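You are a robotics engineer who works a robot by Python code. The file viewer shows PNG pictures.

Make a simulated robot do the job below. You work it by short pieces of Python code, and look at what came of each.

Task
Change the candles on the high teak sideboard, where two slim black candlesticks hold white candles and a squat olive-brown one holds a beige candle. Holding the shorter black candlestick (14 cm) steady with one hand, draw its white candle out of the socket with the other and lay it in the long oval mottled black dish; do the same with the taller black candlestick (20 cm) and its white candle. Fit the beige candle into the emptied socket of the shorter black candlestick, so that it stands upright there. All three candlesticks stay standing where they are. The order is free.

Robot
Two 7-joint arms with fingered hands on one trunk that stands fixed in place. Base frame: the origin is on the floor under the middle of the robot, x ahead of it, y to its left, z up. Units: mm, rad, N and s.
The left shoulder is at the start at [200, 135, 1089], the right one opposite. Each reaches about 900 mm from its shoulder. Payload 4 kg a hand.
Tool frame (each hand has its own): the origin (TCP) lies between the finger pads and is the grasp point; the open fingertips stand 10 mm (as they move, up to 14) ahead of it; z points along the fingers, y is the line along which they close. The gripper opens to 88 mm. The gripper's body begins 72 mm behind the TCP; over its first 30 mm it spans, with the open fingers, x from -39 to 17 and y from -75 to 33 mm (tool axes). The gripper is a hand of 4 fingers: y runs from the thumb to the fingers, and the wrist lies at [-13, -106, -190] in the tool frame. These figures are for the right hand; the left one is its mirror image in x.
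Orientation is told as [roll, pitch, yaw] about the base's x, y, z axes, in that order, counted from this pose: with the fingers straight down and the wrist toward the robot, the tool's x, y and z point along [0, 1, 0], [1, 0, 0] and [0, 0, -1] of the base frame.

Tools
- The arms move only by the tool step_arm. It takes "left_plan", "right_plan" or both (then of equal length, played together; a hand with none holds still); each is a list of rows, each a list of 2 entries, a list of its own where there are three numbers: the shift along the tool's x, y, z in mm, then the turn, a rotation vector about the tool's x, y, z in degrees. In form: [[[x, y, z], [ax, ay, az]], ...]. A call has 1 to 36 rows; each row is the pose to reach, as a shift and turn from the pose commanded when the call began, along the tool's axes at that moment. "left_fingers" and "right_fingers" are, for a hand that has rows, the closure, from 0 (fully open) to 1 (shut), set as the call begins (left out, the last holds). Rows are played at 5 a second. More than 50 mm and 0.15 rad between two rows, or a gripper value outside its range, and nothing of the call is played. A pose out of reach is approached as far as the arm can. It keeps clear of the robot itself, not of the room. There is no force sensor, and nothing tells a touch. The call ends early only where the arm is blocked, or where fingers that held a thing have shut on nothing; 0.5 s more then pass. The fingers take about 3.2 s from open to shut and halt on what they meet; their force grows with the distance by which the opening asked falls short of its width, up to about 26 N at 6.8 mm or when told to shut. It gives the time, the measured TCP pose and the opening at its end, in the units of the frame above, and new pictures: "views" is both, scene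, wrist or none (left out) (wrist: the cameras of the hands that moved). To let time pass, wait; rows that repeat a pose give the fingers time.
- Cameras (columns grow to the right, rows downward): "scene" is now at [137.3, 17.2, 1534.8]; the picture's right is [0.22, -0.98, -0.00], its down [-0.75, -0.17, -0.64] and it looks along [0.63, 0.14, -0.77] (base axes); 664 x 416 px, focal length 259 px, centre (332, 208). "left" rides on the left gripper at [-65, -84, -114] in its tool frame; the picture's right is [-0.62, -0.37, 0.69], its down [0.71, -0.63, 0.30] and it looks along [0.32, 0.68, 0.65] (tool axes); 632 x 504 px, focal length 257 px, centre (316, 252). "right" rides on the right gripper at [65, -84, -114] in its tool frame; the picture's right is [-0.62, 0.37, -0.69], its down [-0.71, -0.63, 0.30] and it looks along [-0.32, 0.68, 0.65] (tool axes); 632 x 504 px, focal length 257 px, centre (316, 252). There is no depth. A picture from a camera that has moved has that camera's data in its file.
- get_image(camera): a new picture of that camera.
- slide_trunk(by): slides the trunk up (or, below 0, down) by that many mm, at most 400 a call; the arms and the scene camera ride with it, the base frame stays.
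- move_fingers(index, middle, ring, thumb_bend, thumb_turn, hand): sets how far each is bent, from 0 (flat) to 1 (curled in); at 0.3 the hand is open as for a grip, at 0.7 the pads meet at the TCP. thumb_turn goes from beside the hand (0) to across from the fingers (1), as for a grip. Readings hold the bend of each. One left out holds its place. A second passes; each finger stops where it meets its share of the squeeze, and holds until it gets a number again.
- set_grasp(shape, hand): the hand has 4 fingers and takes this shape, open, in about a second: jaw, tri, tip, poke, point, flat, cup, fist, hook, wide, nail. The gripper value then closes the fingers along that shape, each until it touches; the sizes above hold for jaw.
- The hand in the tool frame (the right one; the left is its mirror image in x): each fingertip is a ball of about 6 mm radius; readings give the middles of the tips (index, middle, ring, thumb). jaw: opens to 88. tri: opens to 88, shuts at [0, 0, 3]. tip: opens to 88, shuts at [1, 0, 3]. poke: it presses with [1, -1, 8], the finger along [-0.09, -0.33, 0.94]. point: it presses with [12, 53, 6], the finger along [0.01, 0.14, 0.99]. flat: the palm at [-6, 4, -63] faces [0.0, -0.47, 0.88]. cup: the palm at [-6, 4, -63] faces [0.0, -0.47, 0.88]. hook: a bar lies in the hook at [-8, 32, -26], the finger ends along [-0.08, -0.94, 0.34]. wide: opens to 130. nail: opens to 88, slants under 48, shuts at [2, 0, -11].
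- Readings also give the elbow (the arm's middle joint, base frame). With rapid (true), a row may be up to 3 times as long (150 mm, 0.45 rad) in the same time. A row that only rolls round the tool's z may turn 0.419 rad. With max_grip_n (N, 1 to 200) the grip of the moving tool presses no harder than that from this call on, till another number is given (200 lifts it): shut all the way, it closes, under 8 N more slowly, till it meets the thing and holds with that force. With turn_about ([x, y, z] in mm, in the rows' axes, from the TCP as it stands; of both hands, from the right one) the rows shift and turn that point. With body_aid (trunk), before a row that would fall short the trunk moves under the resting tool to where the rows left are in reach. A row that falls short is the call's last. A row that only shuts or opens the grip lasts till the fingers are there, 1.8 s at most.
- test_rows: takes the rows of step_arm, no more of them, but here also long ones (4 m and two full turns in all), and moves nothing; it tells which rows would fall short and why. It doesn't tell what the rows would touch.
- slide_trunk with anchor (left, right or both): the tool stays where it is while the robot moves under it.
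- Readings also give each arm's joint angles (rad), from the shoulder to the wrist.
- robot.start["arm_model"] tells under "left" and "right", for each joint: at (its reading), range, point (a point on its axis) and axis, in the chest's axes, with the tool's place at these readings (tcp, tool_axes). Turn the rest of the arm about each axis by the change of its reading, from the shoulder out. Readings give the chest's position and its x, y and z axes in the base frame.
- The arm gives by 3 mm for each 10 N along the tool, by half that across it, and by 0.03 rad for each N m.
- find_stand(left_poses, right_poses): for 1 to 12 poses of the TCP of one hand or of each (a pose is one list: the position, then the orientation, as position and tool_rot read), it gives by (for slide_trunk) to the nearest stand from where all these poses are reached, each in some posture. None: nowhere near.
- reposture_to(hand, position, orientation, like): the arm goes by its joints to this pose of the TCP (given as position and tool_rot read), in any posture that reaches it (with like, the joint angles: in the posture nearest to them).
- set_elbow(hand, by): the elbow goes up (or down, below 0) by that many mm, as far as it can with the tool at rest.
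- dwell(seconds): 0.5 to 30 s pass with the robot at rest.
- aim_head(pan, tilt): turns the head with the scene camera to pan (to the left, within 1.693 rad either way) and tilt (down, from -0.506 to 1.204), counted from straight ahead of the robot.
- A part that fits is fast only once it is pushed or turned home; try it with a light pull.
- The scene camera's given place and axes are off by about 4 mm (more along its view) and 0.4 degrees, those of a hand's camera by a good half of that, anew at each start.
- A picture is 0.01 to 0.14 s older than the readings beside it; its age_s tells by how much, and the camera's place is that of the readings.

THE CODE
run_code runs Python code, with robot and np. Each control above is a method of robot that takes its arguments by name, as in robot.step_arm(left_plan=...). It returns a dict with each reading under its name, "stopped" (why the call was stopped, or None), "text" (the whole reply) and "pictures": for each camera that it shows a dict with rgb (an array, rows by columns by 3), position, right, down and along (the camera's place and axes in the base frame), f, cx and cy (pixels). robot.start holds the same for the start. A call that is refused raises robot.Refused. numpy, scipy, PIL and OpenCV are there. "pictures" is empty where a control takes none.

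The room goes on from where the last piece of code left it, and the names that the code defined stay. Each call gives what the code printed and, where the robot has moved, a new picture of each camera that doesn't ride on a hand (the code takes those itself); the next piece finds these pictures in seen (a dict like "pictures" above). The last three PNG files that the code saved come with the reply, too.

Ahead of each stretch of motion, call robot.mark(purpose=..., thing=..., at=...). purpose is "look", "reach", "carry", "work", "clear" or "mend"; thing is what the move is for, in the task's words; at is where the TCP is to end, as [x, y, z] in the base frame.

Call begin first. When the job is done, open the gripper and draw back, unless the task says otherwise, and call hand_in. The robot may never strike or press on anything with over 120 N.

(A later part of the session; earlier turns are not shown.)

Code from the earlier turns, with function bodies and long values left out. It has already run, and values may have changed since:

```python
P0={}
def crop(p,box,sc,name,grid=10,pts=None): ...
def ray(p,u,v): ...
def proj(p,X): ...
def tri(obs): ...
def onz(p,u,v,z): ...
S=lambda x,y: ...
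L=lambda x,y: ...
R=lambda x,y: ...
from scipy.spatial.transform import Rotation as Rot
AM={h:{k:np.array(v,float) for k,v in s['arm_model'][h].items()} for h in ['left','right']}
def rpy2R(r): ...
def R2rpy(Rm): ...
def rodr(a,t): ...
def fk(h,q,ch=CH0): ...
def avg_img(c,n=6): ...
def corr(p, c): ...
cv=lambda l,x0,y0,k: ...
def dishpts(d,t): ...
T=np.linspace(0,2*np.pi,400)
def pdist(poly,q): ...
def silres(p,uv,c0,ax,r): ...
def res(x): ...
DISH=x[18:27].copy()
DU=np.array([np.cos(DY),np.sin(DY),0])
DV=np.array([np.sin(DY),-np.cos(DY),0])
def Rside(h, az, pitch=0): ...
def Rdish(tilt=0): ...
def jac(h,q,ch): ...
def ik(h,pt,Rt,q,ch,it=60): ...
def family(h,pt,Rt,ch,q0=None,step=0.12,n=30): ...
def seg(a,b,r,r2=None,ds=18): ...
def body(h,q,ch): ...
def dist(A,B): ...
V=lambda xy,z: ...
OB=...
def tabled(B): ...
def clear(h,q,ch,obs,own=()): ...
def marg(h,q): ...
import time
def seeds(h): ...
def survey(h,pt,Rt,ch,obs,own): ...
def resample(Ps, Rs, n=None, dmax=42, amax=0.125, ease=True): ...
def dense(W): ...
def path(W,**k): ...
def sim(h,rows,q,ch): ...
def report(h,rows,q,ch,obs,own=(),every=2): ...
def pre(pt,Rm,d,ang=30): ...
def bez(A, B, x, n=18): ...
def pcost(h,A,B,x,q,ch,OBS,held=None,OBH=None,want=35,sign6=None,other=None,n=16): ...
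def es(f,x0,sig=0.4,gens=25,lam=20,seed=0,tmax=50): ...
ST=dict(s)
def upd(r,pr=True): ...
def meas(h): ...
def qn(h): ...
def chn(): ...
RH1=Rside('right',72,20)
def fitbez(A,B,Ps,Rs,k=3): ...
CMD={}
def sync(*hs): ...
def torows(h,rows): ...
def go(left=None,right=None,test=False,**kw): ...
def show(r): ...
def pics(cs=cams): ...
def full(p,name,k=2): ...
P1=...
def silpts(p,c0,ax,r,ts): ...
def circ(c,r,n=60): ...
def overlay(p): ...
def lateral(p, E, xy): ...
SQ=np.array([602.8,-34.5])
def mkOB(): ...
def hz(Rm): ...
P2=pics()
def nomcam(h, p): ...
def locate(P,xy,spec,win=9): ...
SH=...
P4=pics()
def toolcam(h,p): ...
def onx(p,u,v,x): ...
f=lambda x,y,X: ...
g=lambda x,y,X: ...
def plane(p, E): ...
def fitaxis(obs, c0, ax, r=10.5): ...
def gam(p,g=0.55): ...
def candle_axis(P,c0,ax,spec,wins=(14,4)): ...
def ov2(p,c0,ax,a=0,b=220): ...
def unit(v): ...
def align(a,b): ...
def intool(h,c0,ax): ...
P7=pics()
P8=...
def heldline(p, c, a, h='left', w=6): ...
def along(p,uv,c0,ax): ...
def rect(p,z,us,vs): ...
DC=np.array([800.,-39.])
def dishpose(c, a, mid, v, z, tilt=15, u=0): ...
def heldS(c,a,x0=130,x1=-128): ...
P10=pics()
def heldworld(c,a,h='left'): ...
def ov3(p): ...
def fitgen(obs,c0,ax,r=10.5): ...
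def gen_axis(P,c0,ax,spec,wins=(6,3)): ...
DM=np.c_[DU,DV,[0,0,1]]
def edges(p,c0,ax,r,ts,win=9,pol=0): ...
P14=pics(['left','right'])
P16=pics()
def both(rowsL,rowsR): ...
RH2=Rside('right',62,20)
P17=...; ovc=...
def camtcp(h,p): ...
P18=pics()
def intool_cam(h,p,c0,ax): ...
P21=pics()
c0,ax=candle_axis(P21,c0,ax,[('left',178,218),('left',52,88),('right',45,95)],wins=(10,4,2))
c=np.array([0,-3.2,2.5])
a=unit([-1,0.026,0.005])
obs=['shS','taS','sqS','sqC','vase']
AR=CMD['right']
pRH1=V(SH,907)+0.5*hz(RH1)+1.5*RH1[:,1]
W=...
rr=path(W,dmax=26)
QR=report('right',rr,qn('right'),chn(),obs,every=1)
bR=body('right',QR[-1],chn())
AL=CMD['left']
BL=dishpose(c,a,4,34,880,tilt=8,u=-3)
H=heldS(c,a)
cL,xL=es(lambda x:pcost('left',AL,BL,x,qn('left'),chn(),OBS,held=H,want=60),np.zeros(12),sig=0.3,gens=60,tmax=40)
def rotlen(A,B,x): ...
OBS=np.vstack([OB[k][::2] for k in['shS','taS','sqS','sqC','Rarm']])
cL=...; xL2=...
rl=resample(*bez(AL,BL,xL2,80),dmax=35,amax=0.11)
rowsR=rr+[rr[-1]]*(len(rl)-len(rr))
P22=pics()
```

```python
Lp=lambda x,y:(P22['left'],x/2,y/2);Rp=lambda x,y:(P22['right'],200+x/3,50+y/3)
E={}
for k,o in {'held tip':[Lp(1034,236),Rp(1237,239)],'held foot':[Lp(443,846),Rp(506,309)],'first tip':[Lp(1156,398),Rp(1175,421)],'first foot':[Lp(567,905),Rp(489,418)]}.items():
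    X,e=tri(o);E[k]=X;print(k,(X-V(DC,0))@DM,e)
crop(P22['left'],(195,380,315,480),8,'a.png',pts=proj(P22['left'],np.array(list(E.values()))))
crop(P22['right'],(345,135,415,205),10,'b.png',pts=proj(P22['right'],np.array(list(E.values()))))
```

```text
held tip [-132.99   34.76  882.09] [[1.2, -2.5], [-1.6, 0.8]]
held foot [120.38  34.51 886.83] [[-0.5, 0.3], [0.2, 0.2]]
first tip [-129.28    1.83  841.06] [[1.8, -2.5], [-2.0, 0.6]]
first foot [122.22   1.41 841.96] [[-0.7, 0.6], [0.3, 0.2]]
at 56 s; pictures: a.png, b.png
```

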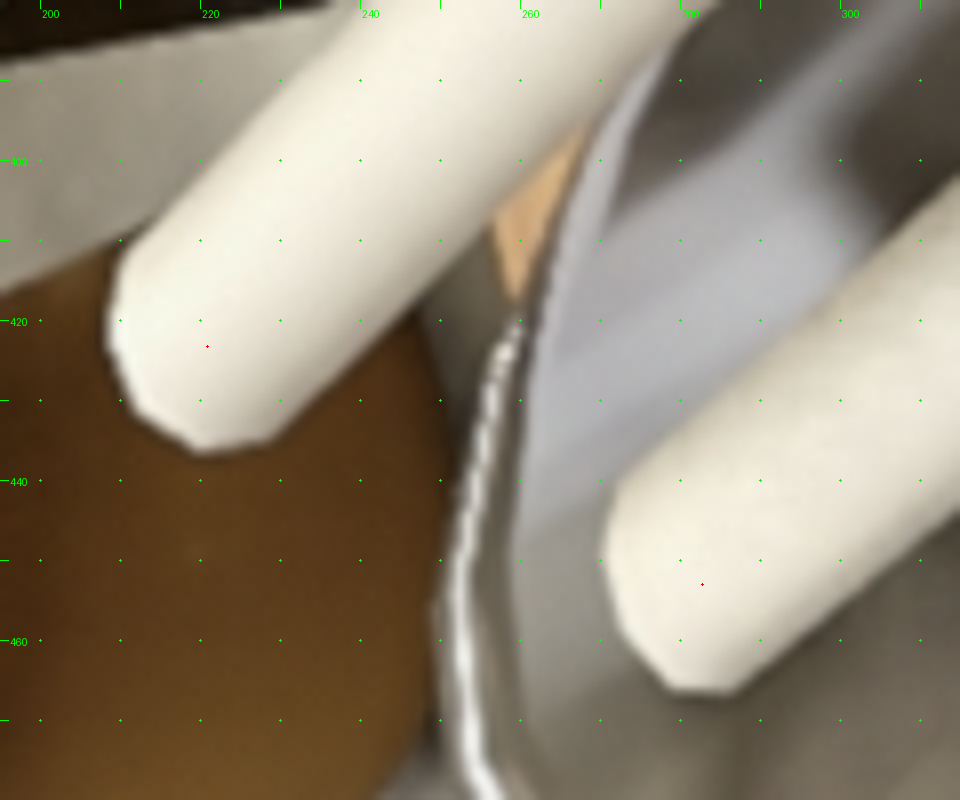

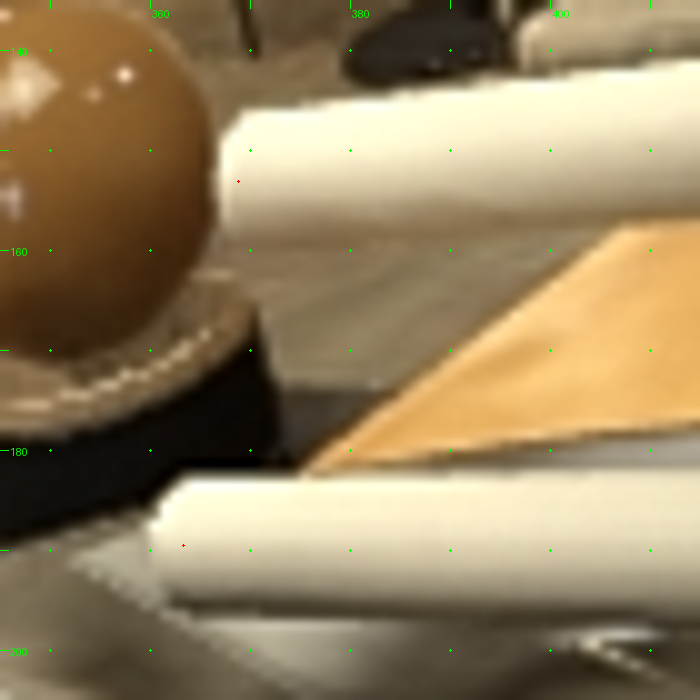

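```python
hm=(E['held tip']+E['held foot'])/2;fm=(E['first tip']+E['first foot'])/2
Q_=align(E['held foot']-E['held tip'],E['first foot']-E['first tip'])
tg=(fm+33*DV+[0,0,0.5]+Q_@(CMD['left'][0]-hm),Q_@CMD['left'][1])
robot.mark(purpose='carry',thing='second white candle to the oval dish',at=tg[0].tolist())
r=go(left=path([CMD['left'],tg],n=6))
P23=pics(['left','right'])
tp=np.array([E['first tip'],E['first foot'],E['first tip']+33*DV,E['first foot']+33*DV])
crop(P23['left'],(0,0,632,504),2,'a.png',grid=20,pts=proj(P23['left'],tp))
crop(P23['right'],(320,130,632,240),5,'b.png',grid=20,pts=proj(P23['right'],tp))
for h in AM: print(h,'cam-derived minus cmd',camtcp(h,P23[h])-CMD[h][0])
```

```text
t 57.5 stopped None chest [201.9, -0.8, 1246.3]
  >> left joints allow a turn about the tool's z of: [0.698, -0.175]
left [828.3 -66.7 843.8] err [ 1.2  -1.43  4.21] rot [ 0.14 -0.27 -0.12] gap 13.5 bend [0.66, 0.66, 0.66, 0.61, 1.0] 
   q [-0.23  1.41  0.01  1.05  0.78  0.31 -1.16] el [552.2, 52.6, 1268.4] 
   tips [[-4.9, 9.2, 3.4], [10.0, 10.3, 2.6], [23.8, 11.2, -0.3], [0.8, -16.2, 2.2]]
right [585.6  97.5 908.2] err [-1.28  0.79  1.2 ] rot [-0.   -0.06  0.07] gap 80.2 bend [0.34, 0.34, 0.34, 0.33, 0.98] 
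   q [-0.02  1.49  0.28  2.2  -0.41 -1.66  0.87] el [561.8, -117.7, 1241.8] 
   tips [[5.1, 44.6, 4.3], [-9.1, 45.3, 3.6], [-22.3, 46.2, -0.2], [0.2, -45.4, 2.5]]
left cam-derived minus cmd [ 1.53 -2.04  2.08]
right cam-derived minus cmd [-1.07 -0.25  0.77]
at 57 s; pictures: scene, a.png, b.png
```

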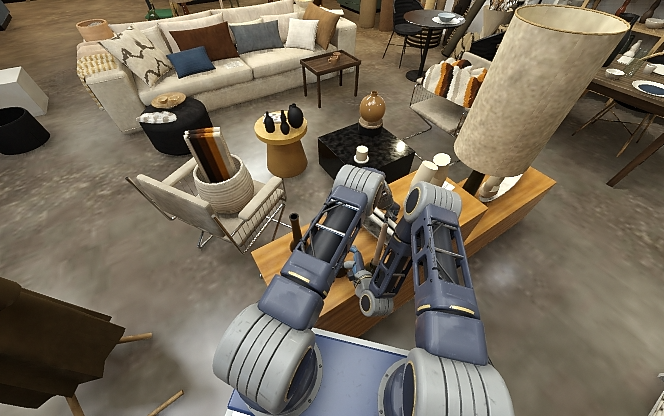

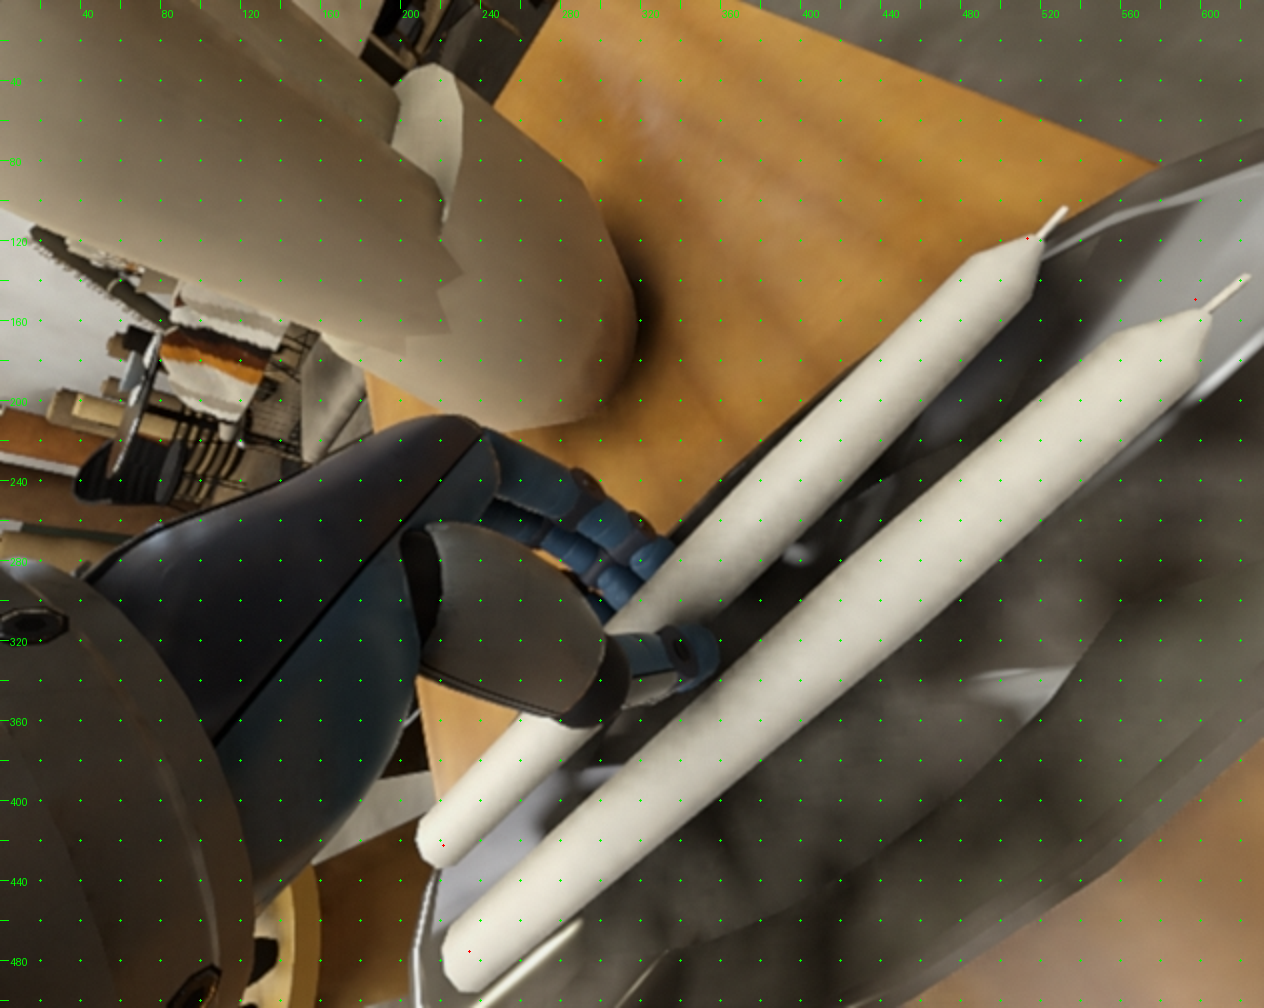

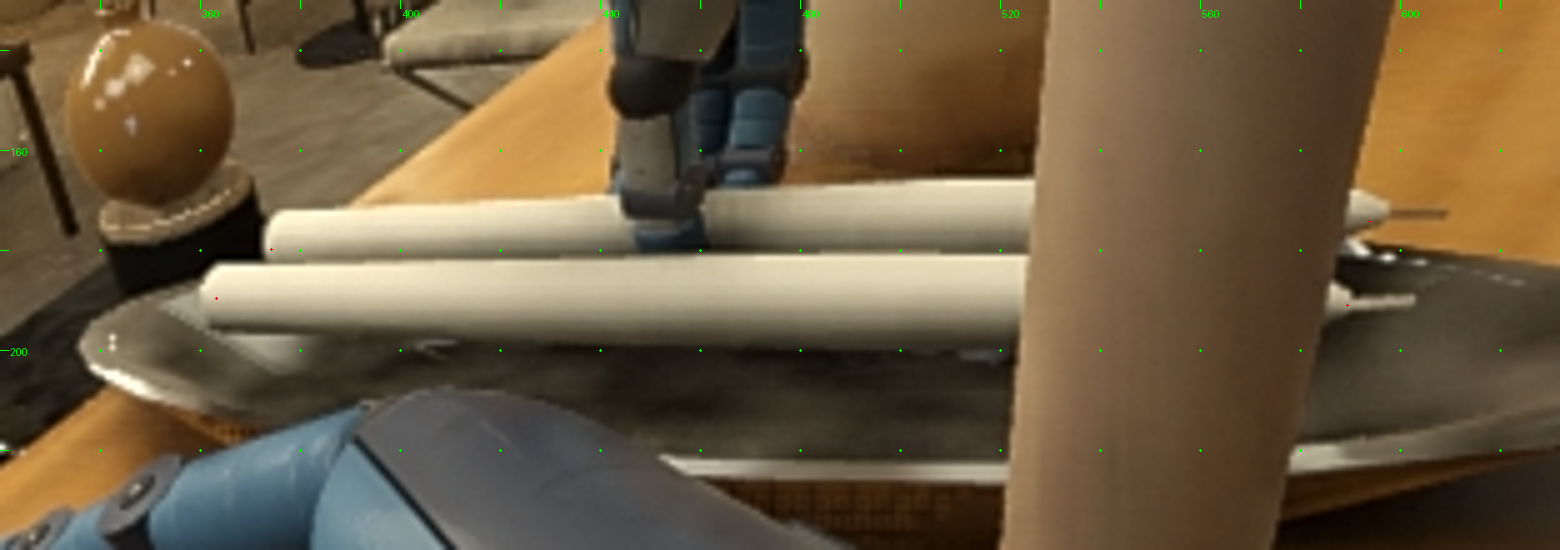

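```python
robot.mark(purpose='clear',thing='second white candle in the oval dish',at=(CMD['left'][0]+[0,0,48]).tolist())
r=go(left=[CMD['left']],left_fingers=0.69)
time.sleep(1)
P24=pics(['left','right'])
crop(P24['left'],(0,0,632,504),2,'a.png',grid=20,pts=proj(P24['left'],tp))
crop(P24['right'],(320,130,632,240),5,'b.png',grid=20,pts=proj(P24['right'],tp))
```

```text
t 58.8 stopped None chest [201.9, -0.8, 1246.2]
  >> left joints allow a turn about the tool's z of: [0.698, -0.175]
left [829.  -65.2 841.8] err [1.9  0.07 2.21] rot [ 0.14 -0.27 -0.12] gap 29.9 bend [0.56, 0.58, 0.58, 0.58, 1.0] 
   q [-0.23  1.41  0.02  1.05  0.78  0.31 -1.16] el [552.4, 53.3, 1270.3] 
   tips [[-4.8, 22.8, 3.4], [9.8, 20.2, 3.5], [23.9, 20.9, 0.1], [0.2, -20.7, 2.3]]
right [585.6  97.5 908. ] err [-1.28  0.79  1.  ] rot [-0.   -0.06  0.07] gap 80.2 bend [0.34, 0.34, 0.34, 0.33, 0.98] 
   q [-0.02  1.49  0.28  2.2  -0.41 -1.66  0.87] el [561.8, -117.7, 1241.8] 
   tips [[5.1, 44.6, 4.3], [-9.1, 45.3, 3.6], [-22.3, 46.2, -0.2], [0.2, -45.4, 2.5]]
at 59 s; pictures: scene, a.png, b.png
```

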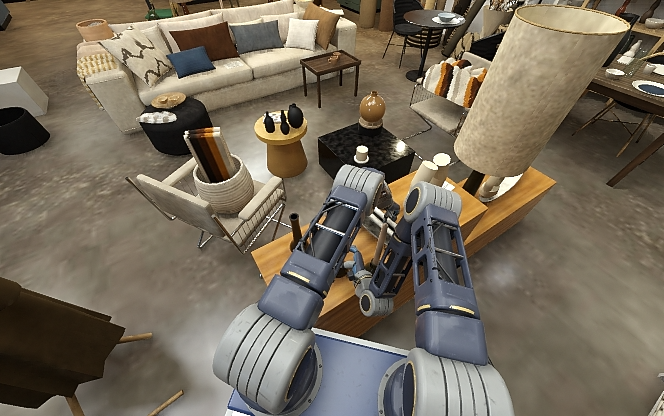

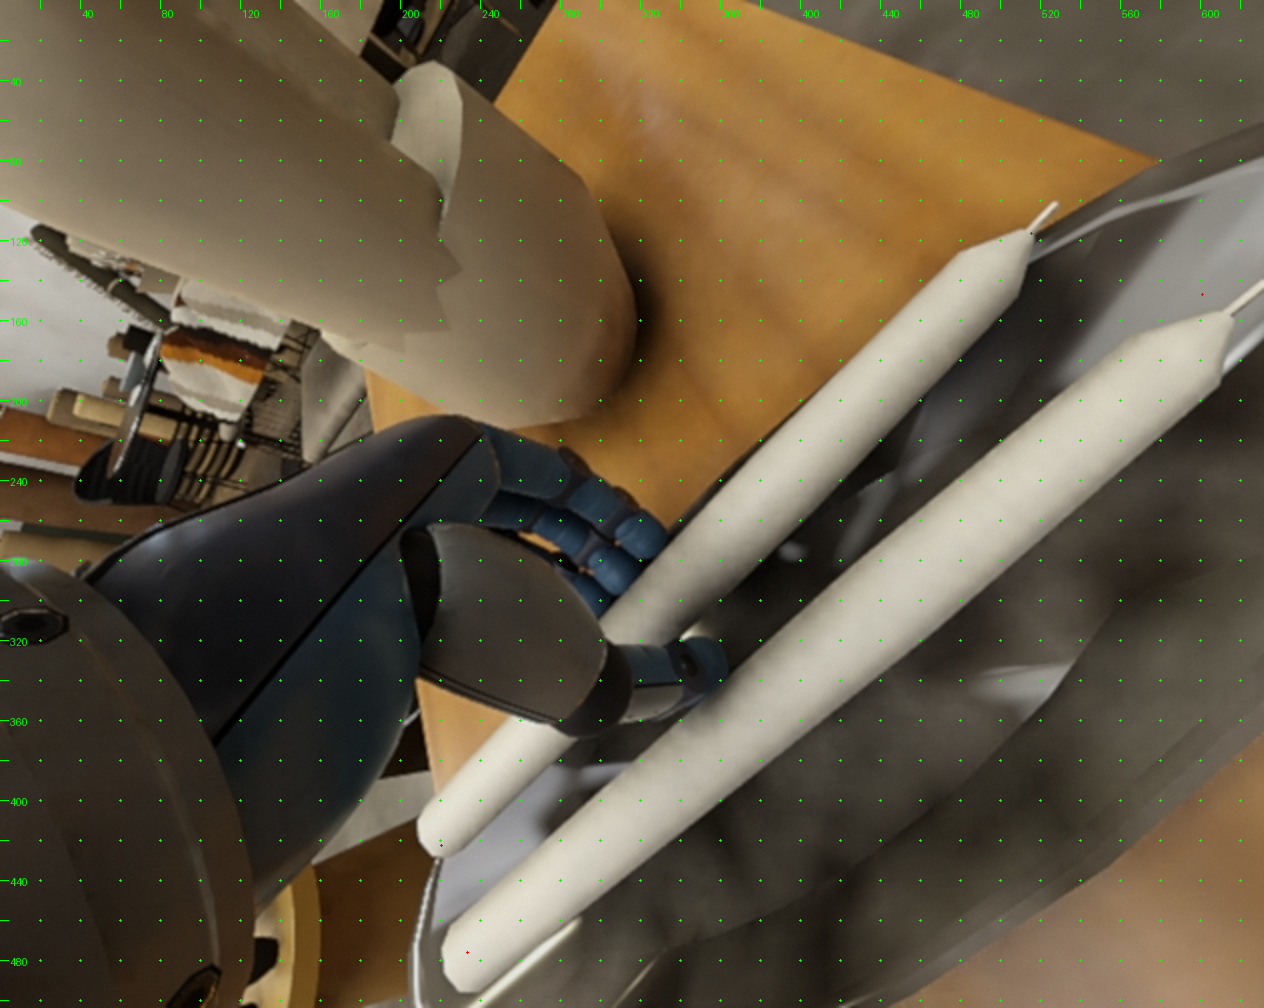

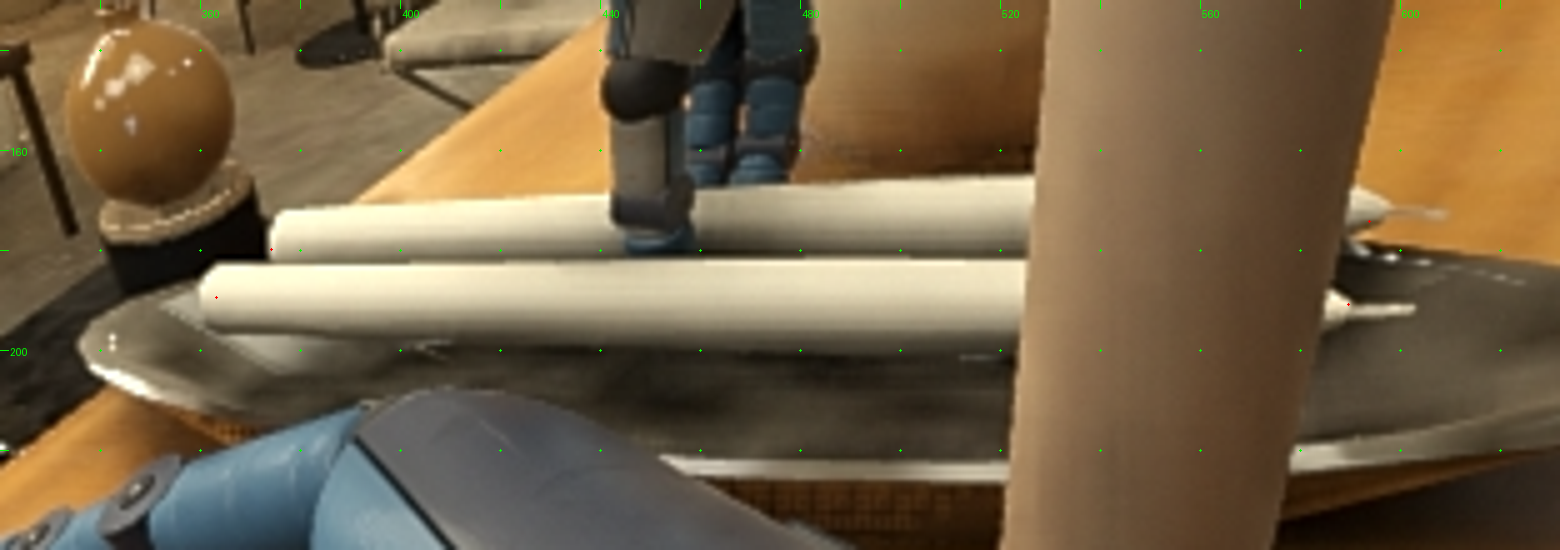

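```python
p,Rm=CMD['left']
rowsL=[(p-DV*d_+[0,0,min(1.0,d_/3)],Rm) for d_ in(1.5,4,6.5,9,11.5,13.2,14)]
robot.mark(purpose='carry',thing='second white candle into the middle of the oval dish',at=rowsL[-1][0].tolist())
r=go(left=rowsL)
time.sleep(1)
P25=pics(['left','right'])
crop(P25['left'],(0,0,632,504),2,'a.png',grid=20,pts=np.vstack([proj(P25['left'],tp),proj(P25['left'],dishpts(DISH,T[::4]))]))
crop(P25['right'],(320,130,632,240),5,'b.png',grid=20,pts=proj(P25['right'],tp))
```

```text
t 60.5 stopped None chest [202.0, -0.8, 1246.2]
  >> left joints allow a turn about the tool's z of: [0.698, -0.349]
left [816.  -57.6 843.3] err [ 0.   -0.85  2.71] rot [-0.01 -0.37  0.06] gap 28.3 bend [0.58, 0.58, 0.58, 0.57, 1.0] 
   q [-0.18  1.37  0.08  1.14  0.78  0.25 -1.22] el [553.3, 64.5, 1281.7] 
   tips [[-6.4, 19.3, 3.0], [9.8, 20.2, 3.5], [23.9, 20.9, 0.1], [-0.2, -19.4, 0.8]]
right [585.6  97.5 908.1] err [-1.28  0.79  1.1 ] rot [-0.   -0.06  0.07] gap 80.2 bend [0.34, 0.34, 0.34, 0.33, 0.98] 
   q [-0.02  1.49  0.28  2.2  -0.41 -1.66  0.87] el [561.8, -117.7, 1241.8] 
   tips [[5.1, 44.6, 4.3], [-9.1, 45.3, 3.6], [-22.3, 46.2, -0.2], [0.2, -45.4, 2.5]]
at 61 s; pictures: scene, a.png, b.png
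```

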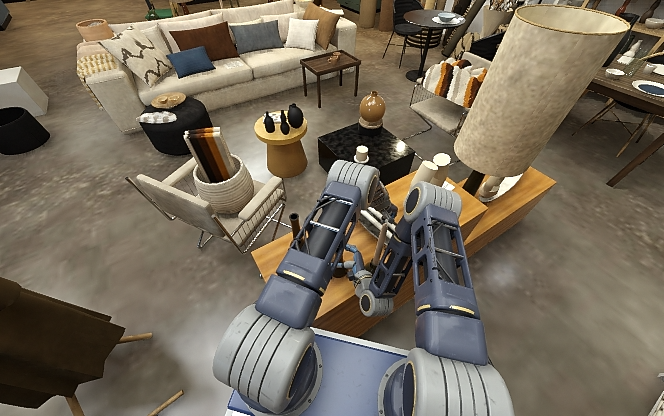

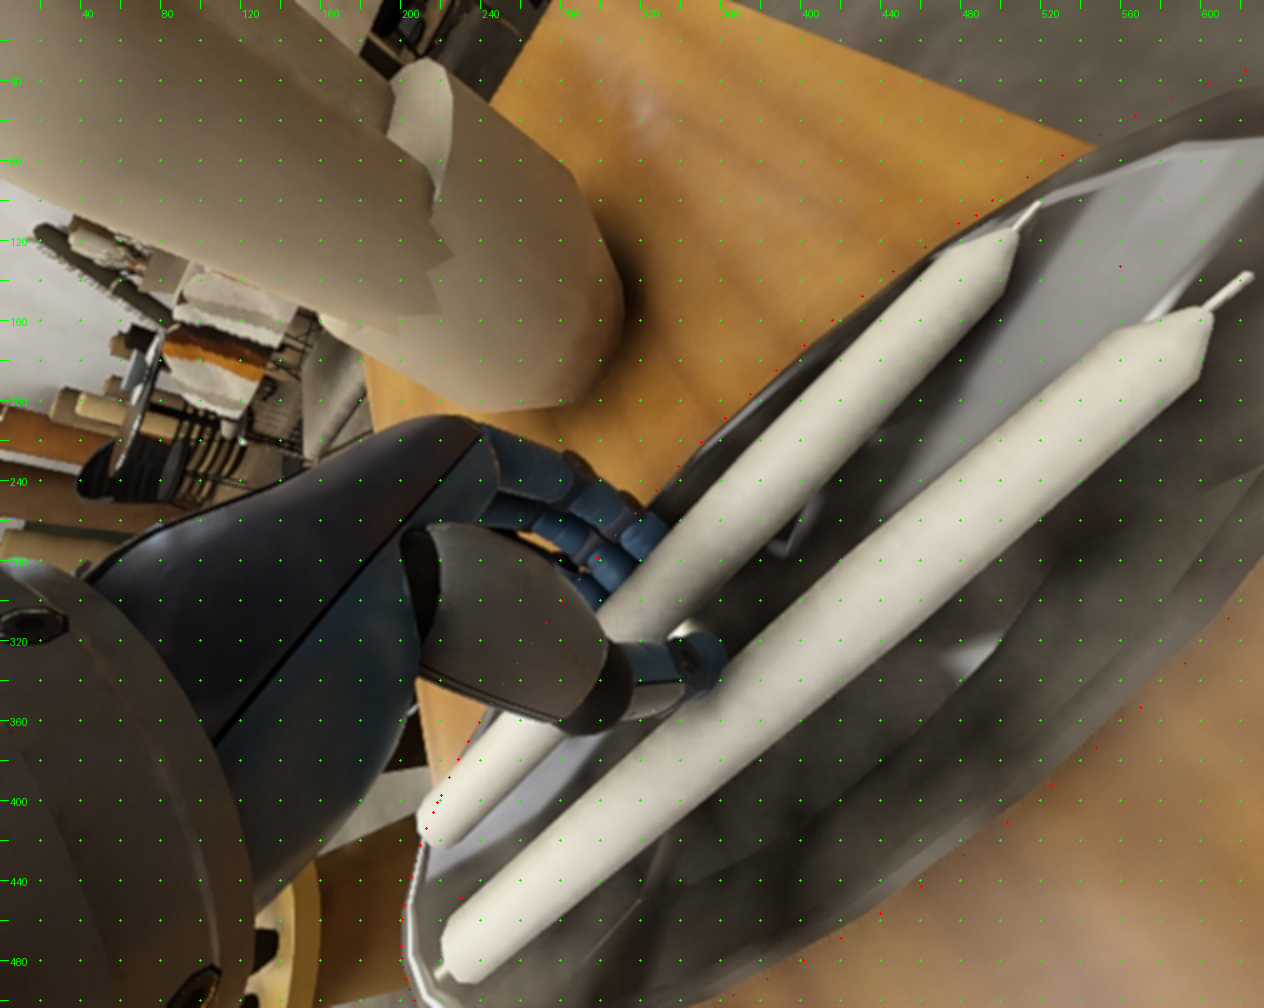

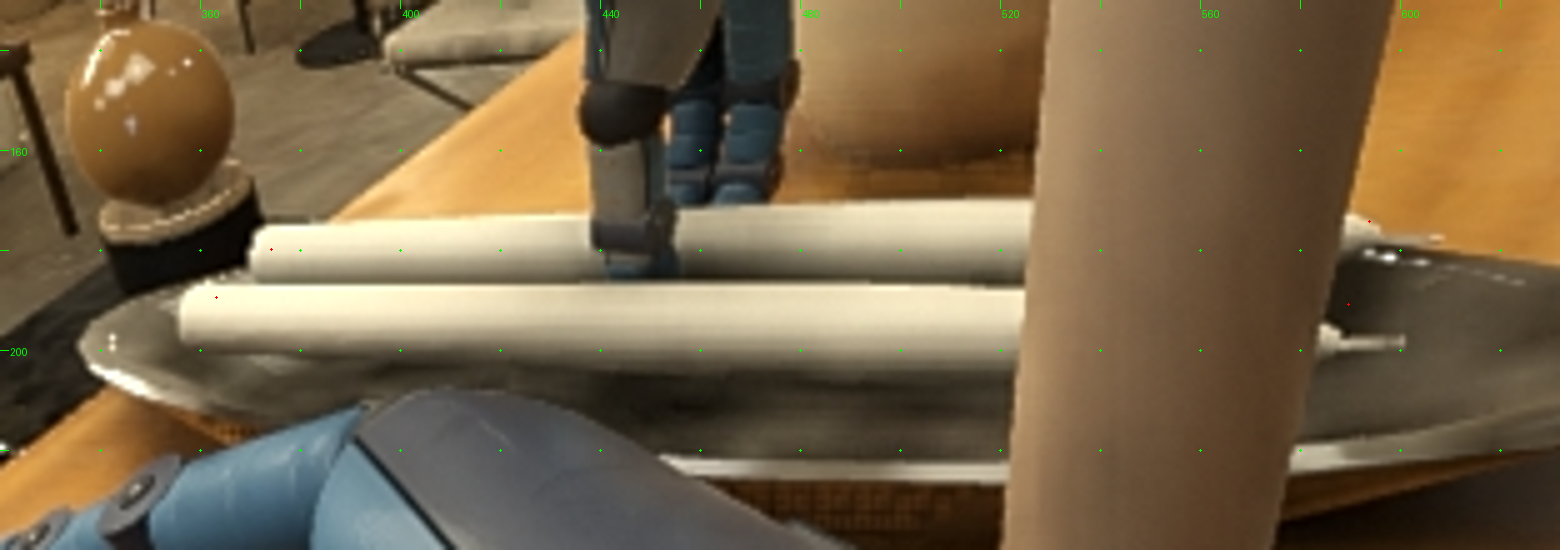

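```python
N=[];b=[]
for p,z0,z1,w in[(P1['right'],920,1010,5),(P22['right'],905,965,7),(P16['right'],905,965,7),(P2['left'],975,1050,4),(P4['left'],920,1040,4),(P8['left'],930,1040,4),(P7['left'],930,1040,4),(P18['left'],960,1050,3),(P21['left'],1000,1060,3)]:
    m,w_,nn=lateral(p,edges(p,V(SQ,0),[0,0,1],10.5,np.linspace(z0,z1,60),w),SQ);print(m,w_,nn);N.append(nn);b.append(m.mean())
dS=np.linalg.lstsq(np.array(N),np.array(b),rcond=None)[0];print(SQ+dS,np.array(N)@dS-b)
SQ=SQ+dS;mkOB()
print('tip',along(P4['left'],(160+865/3,100+482/3),V(SQ,0),[0,0,1]))
OB['dish']=np.vstack([seg(V(DC,842)-135*DU+k*DV,V(DC,842)+125*DU+k*DV,11,ds=8) for k in(-14,26)]+[seg(V(DC,822)-130*DU+k*DV,V(DC,822)+130*DU+k*DV,11,ds=10) for k in(-45,45)])
bR=body('right',qn('right'),chn());OB['Rarm']=np.vstack([bR['arm'],bR['hand'],bR['fing']])
obs=['shS','taS','sqS','sqC','dish','Rarm']
for az in(-100,-110,-120):
  for z in(1010,1025):
    RL3=Rside('left',az);q,e=ik('left',V(SQ,z),RL3,np.array([0.16,1.13,0.05,2.1,1.8,1.55,-1.7]),chn());q2,e=ik('left',V(SH,z+58),RL3,q,chn())
    print(az,z,q,clear('left',q,chn(),obs,['sqC']),q2,clear('left',q2,chn(),obs,['sqC']))
```

```text
[-0.38 -0.24] [20.96 21.07] [0.16 0.99]
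[-1.93 -1.56] [20.94 20.83] [0.48 0.88]
[0.07 0.29] [20.87 20.79] [0.49 0.87]
[-0.52 -0.13] [21.98 20.07] [0.93 0.37]
[0.33 0.11] [20.8  21.19] [0.93 0.38]
[-0.45 -0.4 ] [20.97 20.98] [0.93 0.37]
[0.74 0.49] [20.83 21.24] [0.94 0.33]
[-0.71 -0.67] [21.29 20.61] [0.99 0.17]
[-1.37  1.3 ] [20.7  23.34] [0.98 0.18]
[602.84 -35.12] [-0.29  1.22 -0.7   0.13 -0.41  0.23 -0.78  0.63 -0.03]
tip 1105.7339899428944
-100 1010 [ 0.18  1.27  0.07  2.06  1.89  1.57 -1.77] (12, 'shS') [ 0.38  1.11 -0.12  2.1   1.6   1.68 -1.63] (63, 'taS')
-100 1025 [ 0.18  1.23  0.07  2.09  1.89  1.56 -1.76] (26, 'Rarm') [ 0.38  1.06 -0.12  2.13  1.6   1.68 -1.61] (72, 'taS')
-110 1010 [ 0.15  1.27  0.03  1.94  1.73  1.55 -1.64] (11, 'shS') [ 0.35  1.12 -0.14  1.98  1.46  1.7  -1.54] (43, 'taS')
-110 1025 [ 0.15  1.23  0.03  1.97  1.73  1.55 -1.63] (25, 'shS') [ 0.35  1.08 -0.14  2.    1.46  1.7  -1.52] (54, 'taS')
-120 1010 [ 0.13  1.28  0.01  1.82  1.57  1.56 -1.52] (17, 'shS') [ 0.32  1.14 -0.14  1.86  1.33  1.73 -1.46] (24, 'taS')
-120 1025 [ 0.13  1.24  0.02  1.85  1.56  1.56 -1.51] (24, 'taS') [ 0.32  1.1  -0.14  1.88  1.33  1.73 -1.44] (36, 'taS')
at 61 s; pictures: none, as the robot has not moved
```

```python
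p,Rm=CMD['left']
lift=[(p+DV*v_+[0,0,d_],Rm) for v_,d_ in((1.5,2),(2.5,8),(2.5,18),(2,32),(0,45))]
RL3=Rside('left',-100);pL3=V(SQ,1022)-2.7*hz(RL3)
AL=lift[-1];BL=(pre(pL3,RL3,40,0)+[0,0,5],RL3)
q0=sim('left',lift,qn('left'),chn())[0][-1]
OBS=np.vstack([OB[k][::2] for k in['shS','taS','sqS','sqC','Rarm','dish']])
cL,xL=es(lambda x:pcost('left',AL,BL,x,q0,chn(),OBS,want=45,sign6=5)+4*rotlen(AL,BL,x),np.array([0,1,1,0,0,0,0.5,1,0.7,0,0,0.]),sig=0.3,gens=60,tmax=40);print(cL,xL)
rl=resample(*bez(AL,BL,xL,80));QL=report('left',rl,q0,chn(),obs+['vase'],every=1)
if go(lift+rl,test=True):
    robot.mark(purpose='clear',thing='white candles in the oval dish',at=lift[-1][0].tolist())
    r=go(left=lift);time.sleep(1)
    P26=pics(['left','right'])
    crop(P26['left'],(0,0,632,504),2,'a.png',grid=20,pts=proj(P26['left'],dishpts(DISH,T[::4])))
```

```text
9.212561994925732 [ 0.3  -0.08  0.16 -0.29  0.02  0.09 -0.14  0.32  0.23  1.62 -0.41 -0.42]
0 [813. -56. 890.] [-0.16  1.26  0.09  1.24  0.8   0.29 -1.21] m0.80  (36, 'dish') el [ 551.   76. 1322.] wr [ 765.   15. 1090.]
1 [806. -53. 900.] [-0.07  1.24  0.19  1.29  0.83  0.29 -1.27] m0.82  (42, 'dish') el [ 552.  103. 1330.] wr [ 760.   33. 1095.]
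2 [792. -47. 915.] [ 0.05  1.21  0.31  1.37  0.87  0.29 -1.33] m0.85  (48, 'dish') el [ 551.  140. 1340.] wr [ 750.   57. 1102.]
3 [770. -37. 935.] [ 0.19  1.18  0.43  1.5   0.92  0.28 -1.4 ] m0.88  (61, 'sqC') el [ 544.  183. 1354.] wr [ 731.   84. 1112.]
4 [740. -25. 957.] [ 0.34  1.14  0.55  1.65  0.97  0.26 -1.46] m0.92  (47, 'sqC') el [ 529.  228. 1368.] wr [ 703.  111. 1124.]
5 [709. -12. 977.] [ 0.49  1.13  0.67  1.78  1.02  0.24 -1.53] m0.78  (46, 'sqC') el [ 511.  274. 1373.] wr [ 673.  137. 1132.]
6 [685.  -4. 990.] [ 0.62  1.16  0.75  1.87  1.06  0.24 -1.57] m0.69  (46, 'Rarm') el [ 493.  313. 1366.] wr [ 649.  159. 1131.]
7 [ 668.    1. 1000.] [ 0.73  1.21  0.81  1.94  1.1   0.26 -1.6 ] m0.63  (41, 'sqC') el [ 477.  344. 1352.] wr [ 630.  176. 1124.]
8 [ 654.    5. 1007.] [ 0.81  1.26  0.85  1.98  1.12  0.29 -1.63] m0.59  (40, 'sqC') el [ 463.  369. 1334.] wr [ 614.  190. 1113.]
9 [ 643.    7. 1012.] [ 0.88  1.32  0.87  2.01  1.14  0.33 -1.64] m0.56  (40, 'sqC') el [ 450.  388. 1314.] wr [ 599.  201. 1099.]
10 [ 634.    8. 1016.] [ 0.93  1.38  0.88  2.02  1.16  0.37 -1.65] m0.54  (41, 'sqC') el [ 439.  404. 1293.] wr [ 586.  209. 1084.]
11 [ 627.    8. 1020.] [ 0.97  1.44  0.89  2.04  1.18  0.42 -1.65] m0.53  (42, 'sqC') el [ 428.  416. 1271.] wr [ 574.  214. 1067.]
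12 [ 620.    8. 1023.] [ 1.01  1.5   0.88  2.05  1.19  0.47 -1.64] m0.52  (37, 'taS') el [ 418.  424. 1248.] wr [ 562.  216. 1050.]
13 [ 615.    8. 1025.] [ 1.04  1.57  0.88  2.05  1.2   0.53 -1.64] m0.49  (34, 'taS') el [ 408.  430. 1224.] wr [ 550.  215. 1032.]
14 [ 612.    7. 1026.] [ 1.06  1.61  0.87  2.05  1.21  0.56 -1.63] m0.45  (36, 'taS') el [ 402.  433. 1209.] wr [ 542.  214. 1020.]
15 [ 610.    7. 1027.] [ 1.06  1.63  0.87  2.05  1.21  0.58 -1.63] m0.43  (38, 'taS') el [ 400.  434. 1202.] wr [ 539.  212. 1014.]
every row is in reach
t 62.0 stopped None chest [202.0, -0.8, 1246.2]
  >> left joints allow a turn about the tool's z of: [0.873, -0.349]
left [817.2 -58.4 888. ] err [ 1.2  -1.65  2.41] rot [-0.01 -0.37  0.06] gap 28.3 bend [0.58, 0.58, 0.58, 0.57, 1.0] 
   q [-0.2   1.26  0.05  1.22  0.77  0.28 -1.18] el [549.4, 62.3, 1322.3] 
   tips [[-6.4, 19.3, 3.0], [9.8, 20.2, 3.5], [23.9, 20.9, 0.1], [-0.2, -19.4, 0.8]]
right [585.7  97.4 908. ] err [-1.18  0.69  1.  ] rot [-0.   -0.06  0.07] gap 80.2 bend [0.34, 0.34, 0.34, 0.33, 0.98] 
   q [-0.02  1.49  0.28  2.2  -0.41 -1.66  0.87] el [561.8, -117.7, 1241.8] 
   tips [[5.1, 44.6, 4.3], [-9.1, 45.3, 3.6], [-22.3, 46.2, -0.2], [0.2, -45.4, 2.5]]
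at 62 s; pictures: scene, a.png
```

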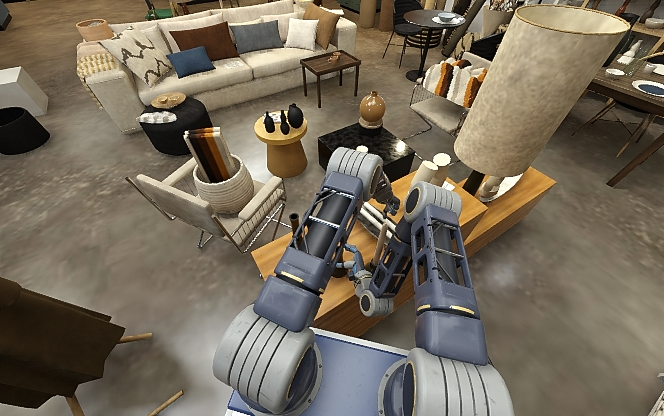

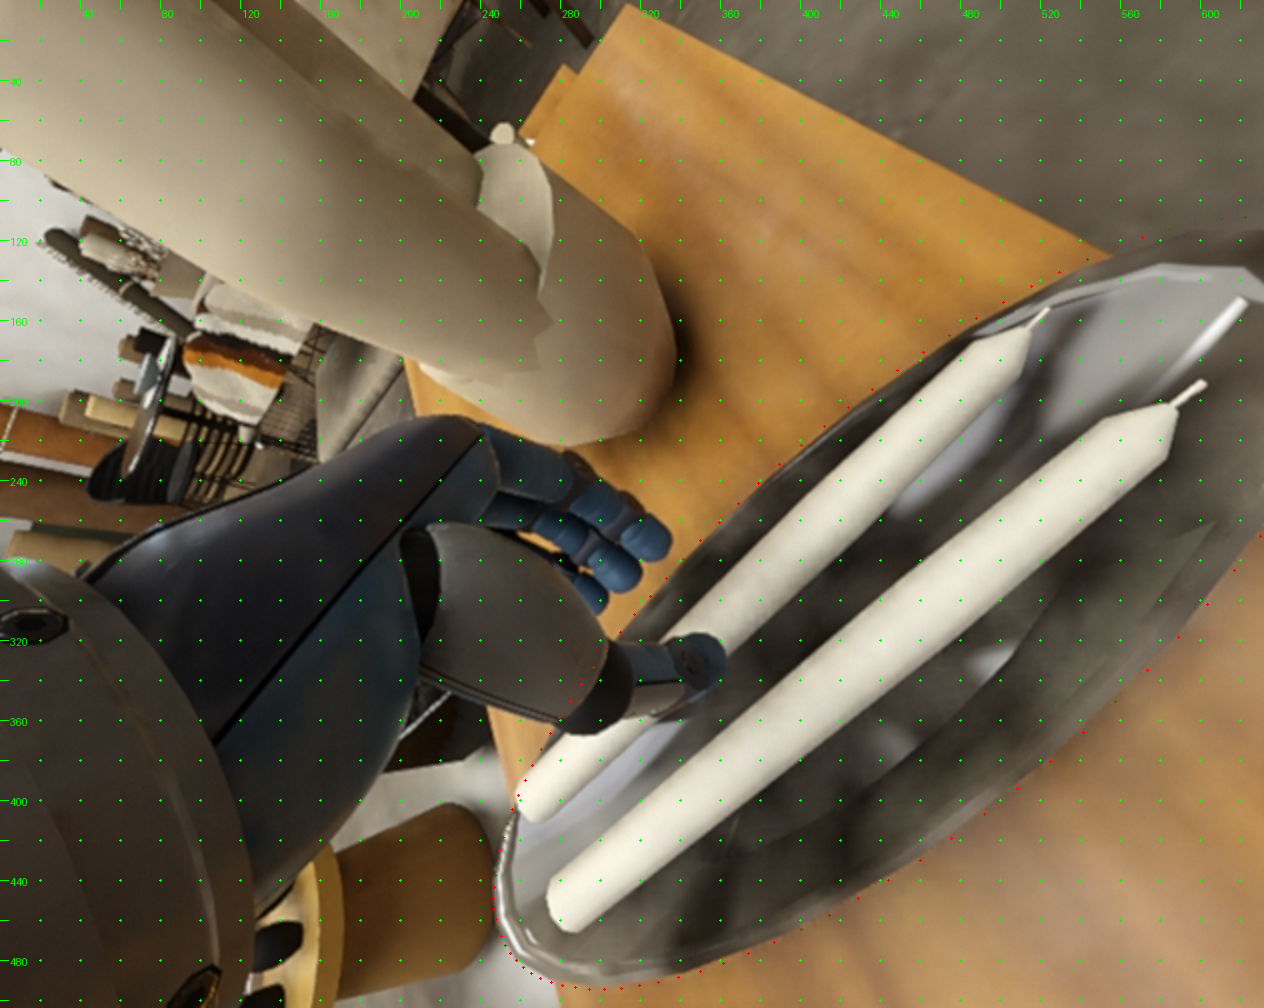

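```python
print([((onz(P26['left'],x/2,y/2,842)-V(DC,0))@DM).round(1) for x,y in[(1030,328),(537,800),(1172,406),(572,905)]])
robot.mark(purpose='reach',thing='beige candle',at=pL3.tolist())
r=go(left=rl,left_fingers=0.5)
P27=pics()
crop(P27['left'],(0,0,632,504),2,'a.png',grid=20,pts=ovc(P27['left'],SQ,881,1090))
crop(P27['right'],(0,0,632,504),2,'b.png',grid=20,pts=ovc(P27['right'],SQ,881,1090))
print(locate(P27,SQ,[('left',1000,1045),('right',905,965)],6))
for h in AM: print(h,'cam-derived minus cmd',camtcp(h,P27[h])-CMD[h][0])
report('left',[(pL3,RL3)],qn('left'),chn(),obs,['sqC'])
```

```text
[array([-130.7,   23.6,  842. ]), array([119.2,  26.5, 842. ]), array([-128.6,  -15.5,  842. ]), array([121. , -13.8, 842. ])]
t 65.6 stopped None chest [201.5, -0.4, 1246.2]
  >> left joints allow a turn about the tool's z of: [2.793, -4.014]
left [ 609.7    8.1 1028.1] err [-0.56  1.16  1.1 ] rot [ 0.   -0.58  0.09] gap 43.8 bend [0.5, 0.5, 0.5, 0.5, 1.0] 
   q [ 1.07  1.64  0.88  2.06  1.2   0.56 -1.64] el [395.0, 433.9, 1195.5] 
   tips [[-6.1, 27.2, 3.1], [9.9, 28.4, 3.0], [23.3, 28.7, -0.1], [0.2, -29.8, 2.1]]
right [585.6  97.8 908. ] err [-1.28  1.09  1.  ] rot [-0.11 -0.02  0.07] gap 80.2 bend [0.34, 0.34, 0.34, 0.33, 0.98] 
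   q [-0.02  1.48  0.28  2.2  -0.41 -1.65  0.87] el [561.8, -117.7, 1241.8] 
   tips [[5.1, 44.6, 4.3], [-9.1, 45.3, 3.6], [-22.3, 46.2, -0.2], [0.2, -45.4, 2.5]]
left [-1.58  0.62] [25.89 20.01] [0.93 0.37]
right [-1.47 -1.12] [20.87 20.87] [0.48 0.88]
[602.93 -36.64]
left cam-derived minus cmd [ 0.71  0.08 -0.32]
right cam-derived minus cmd [-0.97  0.11  0.63]
0 [ 603.  -32. 1022.] [ 1.05  1.75  0.94  2.08  1.3   0.45 -1.79] m0.31  (24, 'shS') el [ 400.  424. 1160.] wr [ 532.  173. 1009.]
at 66 s; pictures: scene, a.png, b.png
```

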